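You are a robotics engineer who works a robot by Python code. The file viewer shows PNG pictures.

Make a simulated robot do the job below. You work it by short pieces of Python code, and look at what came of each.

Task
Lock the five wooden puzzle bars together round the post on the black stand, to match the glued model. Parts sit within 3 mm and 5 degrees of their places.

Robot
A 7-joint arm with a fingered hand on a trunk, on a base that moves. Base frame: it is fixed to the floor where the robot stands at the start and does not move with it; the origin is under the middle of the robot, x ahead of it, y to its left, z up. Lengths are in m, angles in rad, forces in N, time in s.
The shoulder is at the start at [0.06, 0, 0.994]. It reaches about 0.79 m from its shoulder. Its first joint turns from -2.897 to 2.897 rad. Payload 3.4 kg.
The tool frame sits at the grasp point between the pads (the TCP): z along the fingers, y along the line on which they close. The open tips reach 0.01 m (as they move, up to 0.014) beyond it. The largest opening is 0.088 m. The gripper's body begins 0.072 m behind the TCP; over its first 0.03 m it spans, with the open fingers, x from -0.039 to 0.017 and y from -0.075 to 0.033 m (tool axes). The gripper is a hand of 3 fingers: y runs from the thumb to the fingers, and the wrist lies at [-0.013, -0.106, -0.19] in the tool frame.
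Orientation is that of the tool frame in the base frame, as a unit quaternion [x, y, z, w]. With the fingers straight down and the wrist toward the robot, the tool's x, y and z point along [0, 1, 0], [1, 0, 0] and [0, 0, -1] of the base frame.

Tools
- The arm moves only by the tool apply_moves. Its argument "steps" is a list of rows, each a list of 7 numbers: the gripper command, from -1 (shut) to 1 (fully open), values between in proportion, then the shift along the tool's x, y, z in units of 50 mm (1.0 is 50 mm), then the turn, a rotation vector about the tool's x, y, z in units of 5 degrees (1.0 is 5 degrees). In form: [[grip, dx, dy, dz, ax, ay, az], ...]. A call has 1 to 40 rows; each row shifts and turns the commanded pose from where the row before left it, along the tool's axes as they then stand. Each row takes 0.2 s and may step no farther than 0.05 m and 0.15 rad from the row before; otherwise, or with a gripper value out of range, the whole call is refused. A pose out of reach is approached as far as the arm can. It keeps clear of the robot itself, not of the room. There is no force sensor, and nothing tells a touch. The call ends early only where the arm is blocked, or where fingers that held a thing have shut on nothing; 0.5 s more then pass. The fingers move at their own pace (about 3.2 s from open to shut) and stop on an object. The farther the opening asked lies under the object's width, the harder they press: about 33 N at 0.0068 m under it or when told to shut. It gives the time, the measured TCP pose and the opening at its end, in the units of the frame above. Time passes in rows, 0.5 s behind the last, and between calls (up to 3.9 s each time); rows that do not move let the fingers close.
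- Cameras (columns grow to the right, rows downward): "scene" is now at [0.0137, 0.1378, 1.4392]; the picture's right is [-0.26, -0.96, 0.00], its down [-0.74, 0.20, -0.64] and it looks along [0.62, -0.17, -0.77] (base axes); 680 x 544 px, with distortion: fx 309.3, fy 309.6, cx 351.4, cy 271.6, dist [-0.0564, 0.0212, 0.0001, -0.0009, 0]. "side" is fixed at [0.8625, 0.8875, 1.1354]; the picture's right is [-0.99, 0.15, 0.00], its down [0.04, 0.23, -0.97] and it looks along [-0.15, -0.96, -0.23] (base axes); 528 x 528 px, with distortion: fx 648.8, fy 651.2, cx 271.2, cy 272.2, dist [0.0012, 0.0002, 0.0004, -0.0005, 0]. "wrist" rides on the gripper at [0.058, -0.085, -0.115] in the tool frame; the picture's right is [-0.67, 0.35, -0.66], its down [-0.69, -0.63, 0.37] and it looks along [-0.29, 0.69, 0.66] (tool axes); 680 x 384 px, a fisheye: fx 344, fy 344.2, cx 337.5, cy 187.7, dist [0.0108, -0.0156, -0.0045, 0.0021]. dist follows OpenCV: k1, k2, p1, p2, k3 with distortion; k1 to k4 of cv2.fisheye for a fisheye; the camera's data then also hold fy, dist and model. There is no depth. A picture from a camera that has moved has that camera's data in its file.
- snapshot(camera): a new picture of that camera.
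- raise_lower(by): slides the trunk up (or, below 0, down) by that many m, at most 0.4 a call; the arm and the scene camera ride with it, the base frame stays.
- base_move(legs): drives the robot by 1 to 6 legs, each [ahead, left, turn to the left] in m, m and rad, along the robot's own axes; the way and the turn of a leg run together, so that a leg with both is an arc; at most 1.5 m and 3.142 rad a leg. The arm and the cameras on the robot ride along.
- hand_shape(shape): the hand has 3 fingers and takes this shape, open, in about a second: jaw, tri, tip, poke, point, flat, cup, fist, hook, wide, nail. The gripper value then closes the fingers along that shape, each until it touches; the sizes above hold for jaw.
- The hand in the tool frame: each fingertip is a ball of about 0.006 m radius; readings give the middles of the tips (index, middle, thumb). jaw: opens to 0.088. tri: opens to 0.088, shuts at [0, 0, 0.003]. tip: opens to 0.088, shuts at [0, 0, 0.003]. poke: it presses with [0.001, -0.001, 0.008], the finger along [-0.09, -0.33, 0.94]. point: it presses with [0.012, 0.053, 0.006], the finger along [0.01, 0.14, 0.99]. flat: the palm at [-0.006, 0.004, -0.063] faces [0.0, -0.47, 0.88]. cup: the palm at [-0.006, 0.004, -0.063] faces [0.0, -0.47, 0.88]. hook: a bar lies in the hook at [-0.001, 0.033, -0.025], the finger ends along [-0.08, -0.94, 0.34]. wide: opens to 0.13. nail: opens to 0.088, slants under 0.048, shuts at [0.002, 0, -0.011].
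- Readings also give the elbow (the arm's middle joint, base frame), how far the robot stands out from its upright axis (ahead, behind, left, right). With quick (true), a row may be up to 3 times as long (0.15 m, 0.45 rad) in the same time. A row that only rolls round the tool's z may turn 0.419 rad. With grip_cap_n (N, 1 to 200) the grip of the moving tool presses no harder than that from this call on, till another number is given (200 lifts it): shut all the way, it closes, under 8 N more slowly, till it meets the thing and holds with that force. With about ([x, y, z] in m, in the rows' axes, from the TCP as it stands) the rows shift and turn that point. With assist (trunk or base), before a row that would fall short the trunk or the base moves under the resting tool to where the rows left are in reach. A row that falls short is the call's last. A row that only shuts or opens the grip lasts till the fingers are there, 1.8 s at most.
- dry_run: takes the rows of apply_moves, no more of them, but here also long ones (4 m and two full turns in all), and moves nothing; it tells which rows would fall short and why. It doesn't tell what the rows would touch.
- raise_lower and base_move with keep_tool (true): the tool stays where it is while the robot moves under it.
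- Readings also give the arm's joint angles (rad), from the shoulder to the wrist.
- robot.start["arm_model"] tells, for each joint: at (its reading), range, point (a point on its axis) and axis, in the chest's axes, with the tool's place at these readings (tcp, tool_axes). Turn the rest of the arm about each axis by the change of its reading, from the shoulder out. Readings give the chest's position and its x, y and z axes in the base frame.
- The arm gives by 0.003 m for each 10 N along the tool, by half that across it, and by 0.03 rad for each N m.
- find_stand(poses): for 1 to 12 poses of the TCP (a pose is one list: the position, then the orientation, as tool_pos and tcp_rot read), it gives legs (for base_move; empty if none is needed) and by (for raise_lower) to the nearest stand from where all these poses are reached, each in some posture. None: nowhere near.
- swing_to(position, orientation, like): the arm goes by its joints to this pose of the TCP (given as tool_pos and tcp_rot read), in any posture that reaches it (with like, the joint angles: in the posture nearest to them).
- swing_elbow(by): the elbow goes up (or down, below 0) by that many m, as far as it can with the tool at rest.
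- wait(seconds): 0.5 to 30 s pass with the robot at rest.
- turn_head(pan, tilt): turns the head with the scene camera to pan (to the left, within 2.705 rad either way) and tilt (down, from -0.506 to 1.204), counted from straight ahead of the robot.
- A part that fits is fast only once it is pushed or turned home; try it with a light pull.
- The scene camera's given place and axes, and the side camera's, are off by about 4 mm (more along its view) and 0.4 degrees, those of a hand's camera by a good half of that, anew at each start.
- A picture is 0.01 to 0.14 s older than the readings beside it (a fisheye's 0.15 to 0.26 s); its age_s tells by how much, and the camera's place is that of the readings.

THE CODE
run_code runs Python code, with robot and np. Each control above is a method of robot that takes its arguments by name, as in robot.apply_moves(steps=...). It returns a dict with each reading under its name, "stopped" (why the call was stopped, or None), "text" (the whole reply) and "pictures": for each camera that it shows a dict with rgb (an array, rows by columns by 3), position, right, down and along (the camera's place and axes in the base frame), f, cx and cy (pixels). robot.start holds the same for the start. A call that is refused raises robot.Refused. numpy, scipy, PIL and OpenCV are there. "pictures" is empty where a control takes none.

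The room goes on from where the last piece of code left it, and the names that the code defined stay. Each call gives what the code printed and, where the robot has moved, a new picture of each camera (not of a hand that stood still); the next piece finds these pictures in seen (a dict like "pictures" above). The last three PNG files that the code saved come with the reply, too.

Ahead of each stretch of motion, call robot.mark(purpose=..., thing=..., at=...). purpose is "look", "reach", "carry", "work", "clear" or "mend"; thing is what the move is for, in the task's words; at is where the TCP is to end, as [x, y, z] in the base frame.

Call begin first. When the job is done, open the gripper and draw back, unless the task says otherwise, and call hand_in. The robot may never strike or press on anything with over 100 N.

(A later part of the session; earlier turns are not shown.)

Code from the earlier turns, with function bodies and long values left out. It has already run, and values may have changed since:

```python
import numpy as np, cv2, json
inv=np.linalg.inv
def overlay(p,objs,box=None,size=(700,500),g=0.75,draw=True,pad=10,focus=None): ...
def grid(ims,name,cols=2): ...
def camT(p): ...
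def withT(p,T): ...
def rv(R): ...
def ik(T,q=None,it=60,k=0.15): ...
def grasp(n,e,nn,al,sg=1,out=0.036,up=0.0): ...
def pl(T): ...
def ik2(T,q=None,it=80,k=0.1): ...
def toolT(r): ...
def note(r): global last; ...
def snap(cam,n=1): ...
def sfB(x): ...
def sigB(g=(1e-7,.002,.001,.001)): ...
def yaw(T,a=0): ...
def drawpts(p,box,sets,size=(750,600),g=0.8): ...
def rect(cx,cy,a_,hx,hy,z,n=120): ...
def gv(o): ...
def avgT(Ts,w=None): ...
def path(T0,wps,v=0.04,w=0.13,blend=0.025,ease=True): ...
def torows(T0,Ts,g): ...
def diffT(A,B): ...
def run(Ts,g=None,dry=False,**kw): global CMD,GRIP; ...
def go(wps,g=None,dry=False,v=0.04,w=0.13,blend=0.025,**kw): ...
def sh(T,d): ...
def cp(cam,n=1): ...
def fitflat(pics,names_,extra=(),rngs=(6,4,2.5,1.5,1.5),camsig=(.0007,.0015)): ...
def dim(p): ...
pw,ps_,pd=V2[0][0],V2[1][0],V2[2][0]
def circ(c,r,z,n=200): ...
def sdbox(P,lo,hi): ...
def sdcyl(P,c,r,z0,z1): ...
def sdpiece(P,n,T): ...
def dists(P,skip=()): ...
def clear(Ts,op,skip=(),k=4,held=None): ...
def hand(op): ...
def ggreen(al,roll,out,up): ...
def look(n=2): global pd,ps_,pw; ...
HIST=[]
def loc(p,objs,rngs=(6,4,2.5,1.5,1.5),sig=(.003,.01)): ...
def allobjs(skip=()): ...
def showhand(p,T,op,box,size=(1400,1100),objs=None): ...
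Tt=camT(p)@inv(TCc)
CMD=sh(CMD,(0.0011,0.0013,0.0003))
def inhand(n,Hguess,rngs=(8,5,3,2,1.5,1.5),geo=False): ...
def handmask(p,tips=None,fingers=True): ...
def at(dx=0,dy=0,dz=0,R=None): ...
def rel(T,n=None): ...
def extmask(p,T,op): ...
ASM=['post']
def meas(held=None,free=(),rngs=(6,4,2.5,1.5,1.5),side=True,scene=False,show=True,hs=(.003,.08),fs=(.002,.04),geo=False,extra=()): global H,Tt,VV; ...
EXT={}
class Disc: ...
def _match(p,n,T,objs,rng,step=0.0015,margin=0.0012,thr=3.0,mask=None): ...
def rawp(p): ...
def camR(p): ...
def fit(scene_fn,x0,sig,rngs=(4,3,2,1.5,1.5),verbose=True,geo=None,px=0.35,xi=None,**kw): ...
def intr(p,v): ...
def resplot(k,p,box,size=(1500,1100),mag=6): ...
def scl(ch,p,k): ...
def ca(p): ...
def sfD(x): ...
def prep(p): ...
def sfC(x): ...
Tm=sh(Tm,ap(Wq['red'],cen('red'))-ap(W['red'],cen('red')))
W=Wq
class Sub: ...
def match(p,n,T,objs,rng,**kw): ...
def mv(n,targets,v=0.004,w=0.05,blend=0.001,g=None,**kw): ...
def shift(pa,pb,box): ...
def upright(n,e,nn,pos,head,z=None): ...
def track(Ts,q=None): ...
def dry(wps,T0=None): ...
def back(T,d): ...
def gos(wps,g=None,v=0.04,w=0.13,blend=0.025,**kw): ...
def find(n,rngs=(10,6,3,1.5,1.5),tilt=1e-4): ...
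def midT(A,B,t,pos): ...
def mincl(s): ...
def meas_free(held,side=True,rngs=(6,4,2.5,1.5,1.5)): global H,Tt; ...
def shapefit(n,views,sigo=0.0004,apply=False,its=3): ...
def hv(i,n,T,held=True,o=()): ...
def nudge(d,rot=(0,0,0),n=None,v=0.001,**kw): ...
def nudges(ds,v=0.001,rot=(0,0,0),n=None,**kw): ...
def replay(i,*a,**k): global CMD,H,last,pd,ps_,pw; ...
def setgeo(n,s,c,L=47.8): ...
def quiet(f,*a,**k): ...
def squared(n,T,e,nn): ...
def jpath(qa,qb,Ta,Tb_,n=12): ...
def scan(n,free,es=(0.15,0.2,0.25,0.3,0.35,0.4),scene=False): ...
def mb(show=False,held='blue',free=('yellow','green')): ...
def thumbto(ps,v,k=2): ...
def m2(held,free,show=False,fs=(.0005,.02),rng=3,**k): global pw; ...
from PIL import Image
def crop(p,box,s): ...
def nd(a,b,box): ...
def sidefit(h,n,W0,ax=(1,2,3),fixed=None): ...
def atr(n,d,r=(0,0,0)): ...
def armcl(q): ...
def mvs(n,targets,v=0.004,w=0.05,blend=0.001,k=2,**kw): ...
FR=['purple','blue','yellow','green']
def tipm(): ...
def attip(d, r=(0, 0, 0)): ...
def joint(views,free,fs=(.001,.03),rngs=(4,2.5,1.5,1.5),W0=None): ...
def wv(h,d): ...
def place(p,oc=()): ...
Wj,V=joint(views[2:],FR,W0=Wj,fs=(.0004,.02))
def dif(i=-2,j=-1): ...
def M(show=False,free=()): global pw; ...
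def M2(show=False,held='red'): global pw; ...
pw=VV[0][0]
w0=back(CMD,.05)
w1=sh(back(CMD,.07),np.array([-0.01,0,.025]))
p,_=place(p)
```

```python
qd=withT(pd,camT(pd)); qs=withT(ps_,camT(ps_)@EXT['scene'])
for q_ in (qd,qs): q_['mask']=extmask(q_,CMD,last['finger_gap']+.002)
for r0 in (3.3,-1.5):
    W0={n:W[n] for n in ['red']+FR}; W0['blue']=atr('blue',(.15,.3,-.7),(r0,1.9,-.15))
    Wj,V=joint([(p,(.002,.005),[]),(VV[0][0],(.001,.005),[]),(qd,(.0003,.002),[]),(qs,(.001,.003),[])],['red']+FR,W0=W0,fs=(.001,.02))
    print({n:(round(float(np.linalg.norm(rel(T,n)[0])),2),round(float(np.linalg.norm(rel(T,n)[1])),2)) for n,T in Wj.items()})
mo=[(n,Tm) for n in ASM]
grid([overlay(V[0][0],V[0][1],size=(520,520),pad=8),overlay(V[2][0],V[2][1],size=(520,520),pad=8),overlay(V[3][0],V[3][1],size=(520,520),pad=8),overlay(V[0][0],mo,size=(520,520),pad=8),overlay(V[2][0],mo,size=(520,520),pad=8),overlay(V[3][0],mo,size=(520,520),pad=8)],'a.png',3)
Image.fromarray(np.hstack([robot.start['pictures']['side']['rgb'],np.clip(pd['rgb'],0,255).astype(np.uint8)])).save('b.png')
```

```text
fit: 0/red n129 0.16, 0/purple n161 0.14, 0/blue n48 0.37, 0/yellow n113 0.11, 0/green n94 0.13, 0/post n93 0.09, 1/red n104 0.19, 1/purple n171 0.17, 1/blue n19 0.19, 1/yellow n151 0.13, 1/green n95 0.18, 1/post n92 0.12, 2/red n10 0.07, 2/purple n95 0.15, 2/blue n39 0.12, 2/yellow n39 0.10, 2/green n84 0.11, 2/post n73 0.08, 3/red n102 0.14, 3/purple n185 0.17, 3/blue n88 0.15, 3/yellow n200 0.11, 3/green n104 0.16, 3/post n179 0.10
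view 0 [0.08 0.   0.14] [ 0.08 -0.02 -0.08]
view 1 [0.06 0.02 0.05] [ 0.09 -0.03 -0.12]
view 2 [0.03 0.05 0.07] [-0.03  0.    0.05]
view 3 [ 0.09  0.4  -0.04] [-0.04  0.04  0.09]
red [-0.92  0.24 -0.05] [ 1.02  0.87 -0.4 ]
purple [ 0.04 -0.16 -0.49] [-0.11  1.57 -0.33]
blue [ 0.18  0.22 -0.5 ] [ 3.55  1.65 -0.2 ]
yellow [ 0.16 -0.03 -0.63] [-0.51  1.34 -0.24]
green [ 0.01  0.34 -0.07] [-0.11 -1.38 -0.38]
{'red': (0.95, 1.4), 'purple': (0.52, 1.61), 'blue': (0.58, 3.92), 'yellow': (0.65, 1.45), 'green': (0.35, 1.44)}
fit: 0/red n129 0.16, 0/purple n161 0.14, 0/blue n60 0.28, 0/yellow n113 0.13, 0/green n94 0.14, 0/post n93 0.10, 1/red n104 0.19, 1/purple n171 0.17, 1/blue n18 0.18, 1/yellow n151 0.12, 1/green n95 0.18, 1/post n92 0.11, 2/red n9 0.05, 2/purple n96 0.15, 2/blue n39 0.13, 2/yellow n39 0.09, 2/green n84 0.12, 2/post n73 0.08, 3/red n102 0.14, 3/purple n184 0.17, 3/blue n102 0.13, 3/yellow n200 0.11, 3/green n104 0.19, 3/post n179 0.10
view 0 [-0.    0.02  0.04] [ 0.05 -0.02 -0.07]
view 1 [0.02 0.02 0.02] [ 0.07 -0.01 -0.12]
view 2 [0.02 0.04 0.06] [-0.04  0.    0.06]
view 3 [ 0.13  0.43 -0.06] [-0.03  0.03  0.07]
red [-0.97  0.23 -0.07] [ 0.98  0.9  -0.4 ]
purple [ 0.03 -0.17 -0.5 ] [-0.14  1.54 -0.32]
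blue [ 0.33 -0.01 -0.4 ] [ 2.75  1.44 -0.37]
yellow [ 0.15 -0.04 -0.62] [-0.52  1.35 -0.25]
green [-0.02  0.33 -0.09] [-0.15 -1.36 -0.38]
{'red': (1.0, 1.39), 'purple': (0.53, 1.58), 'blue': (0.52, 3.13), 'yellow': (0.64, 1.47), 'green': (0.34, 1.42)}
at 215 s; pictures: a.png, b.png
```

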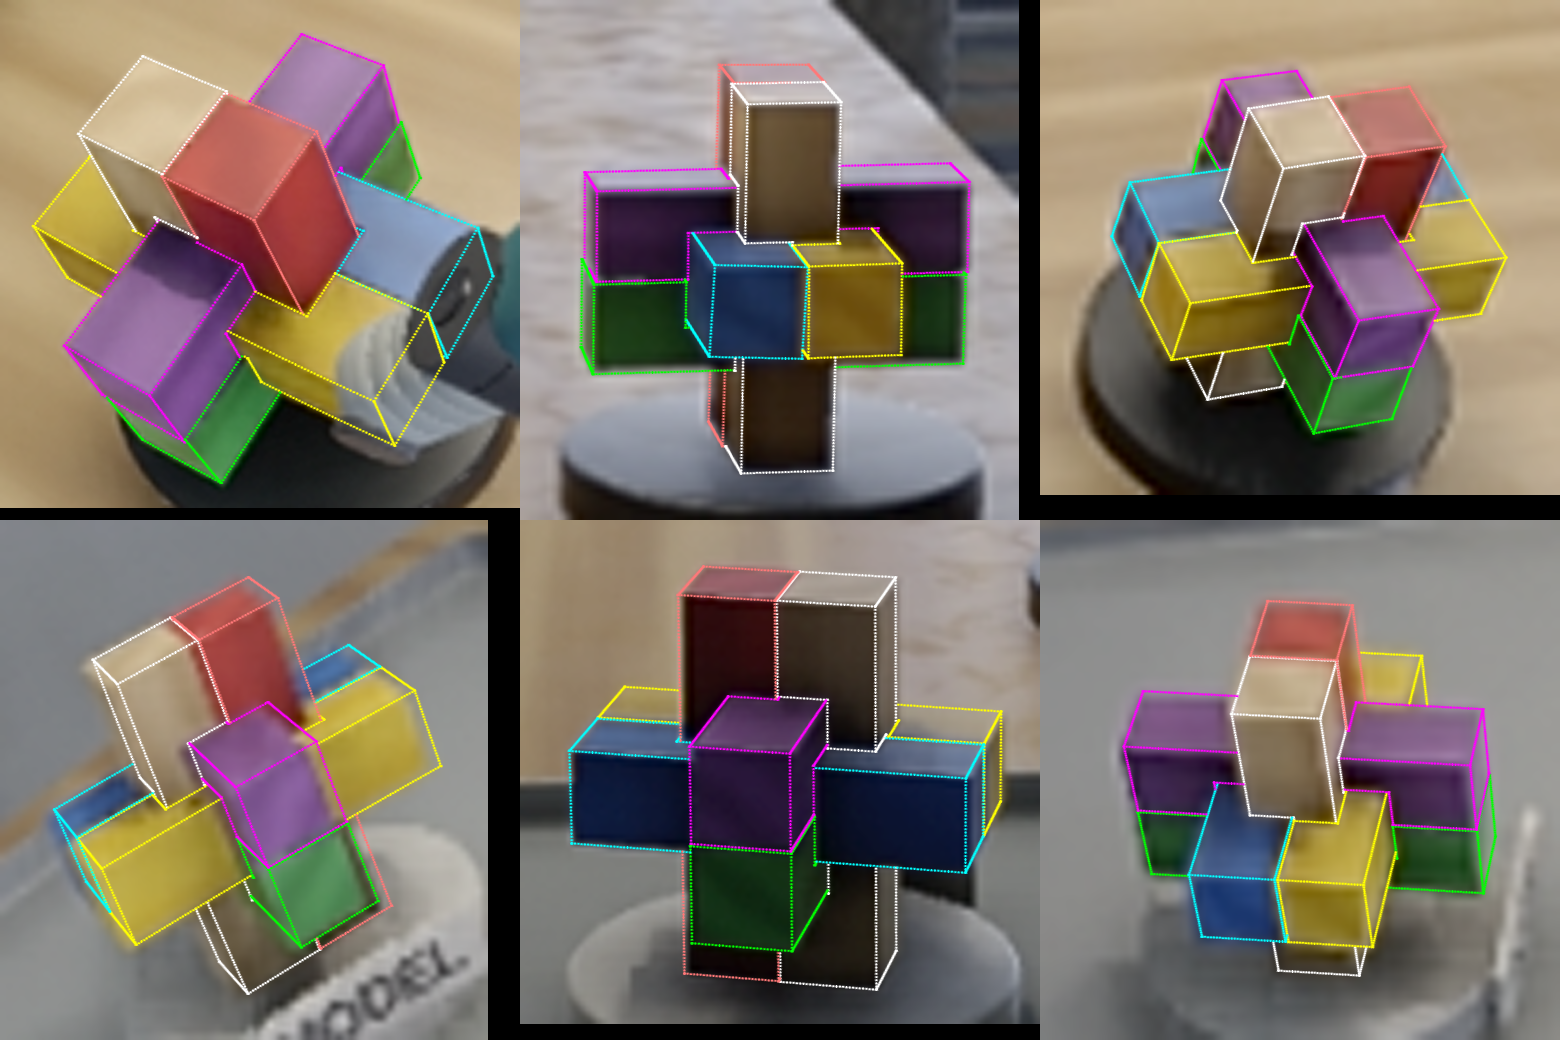

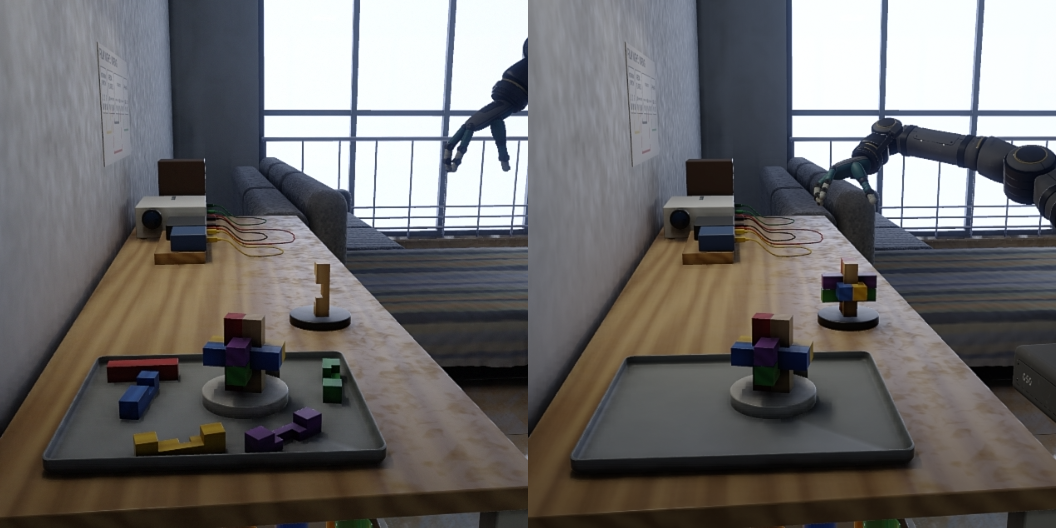

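Request:
hand_in()

```text
Handed in.
```

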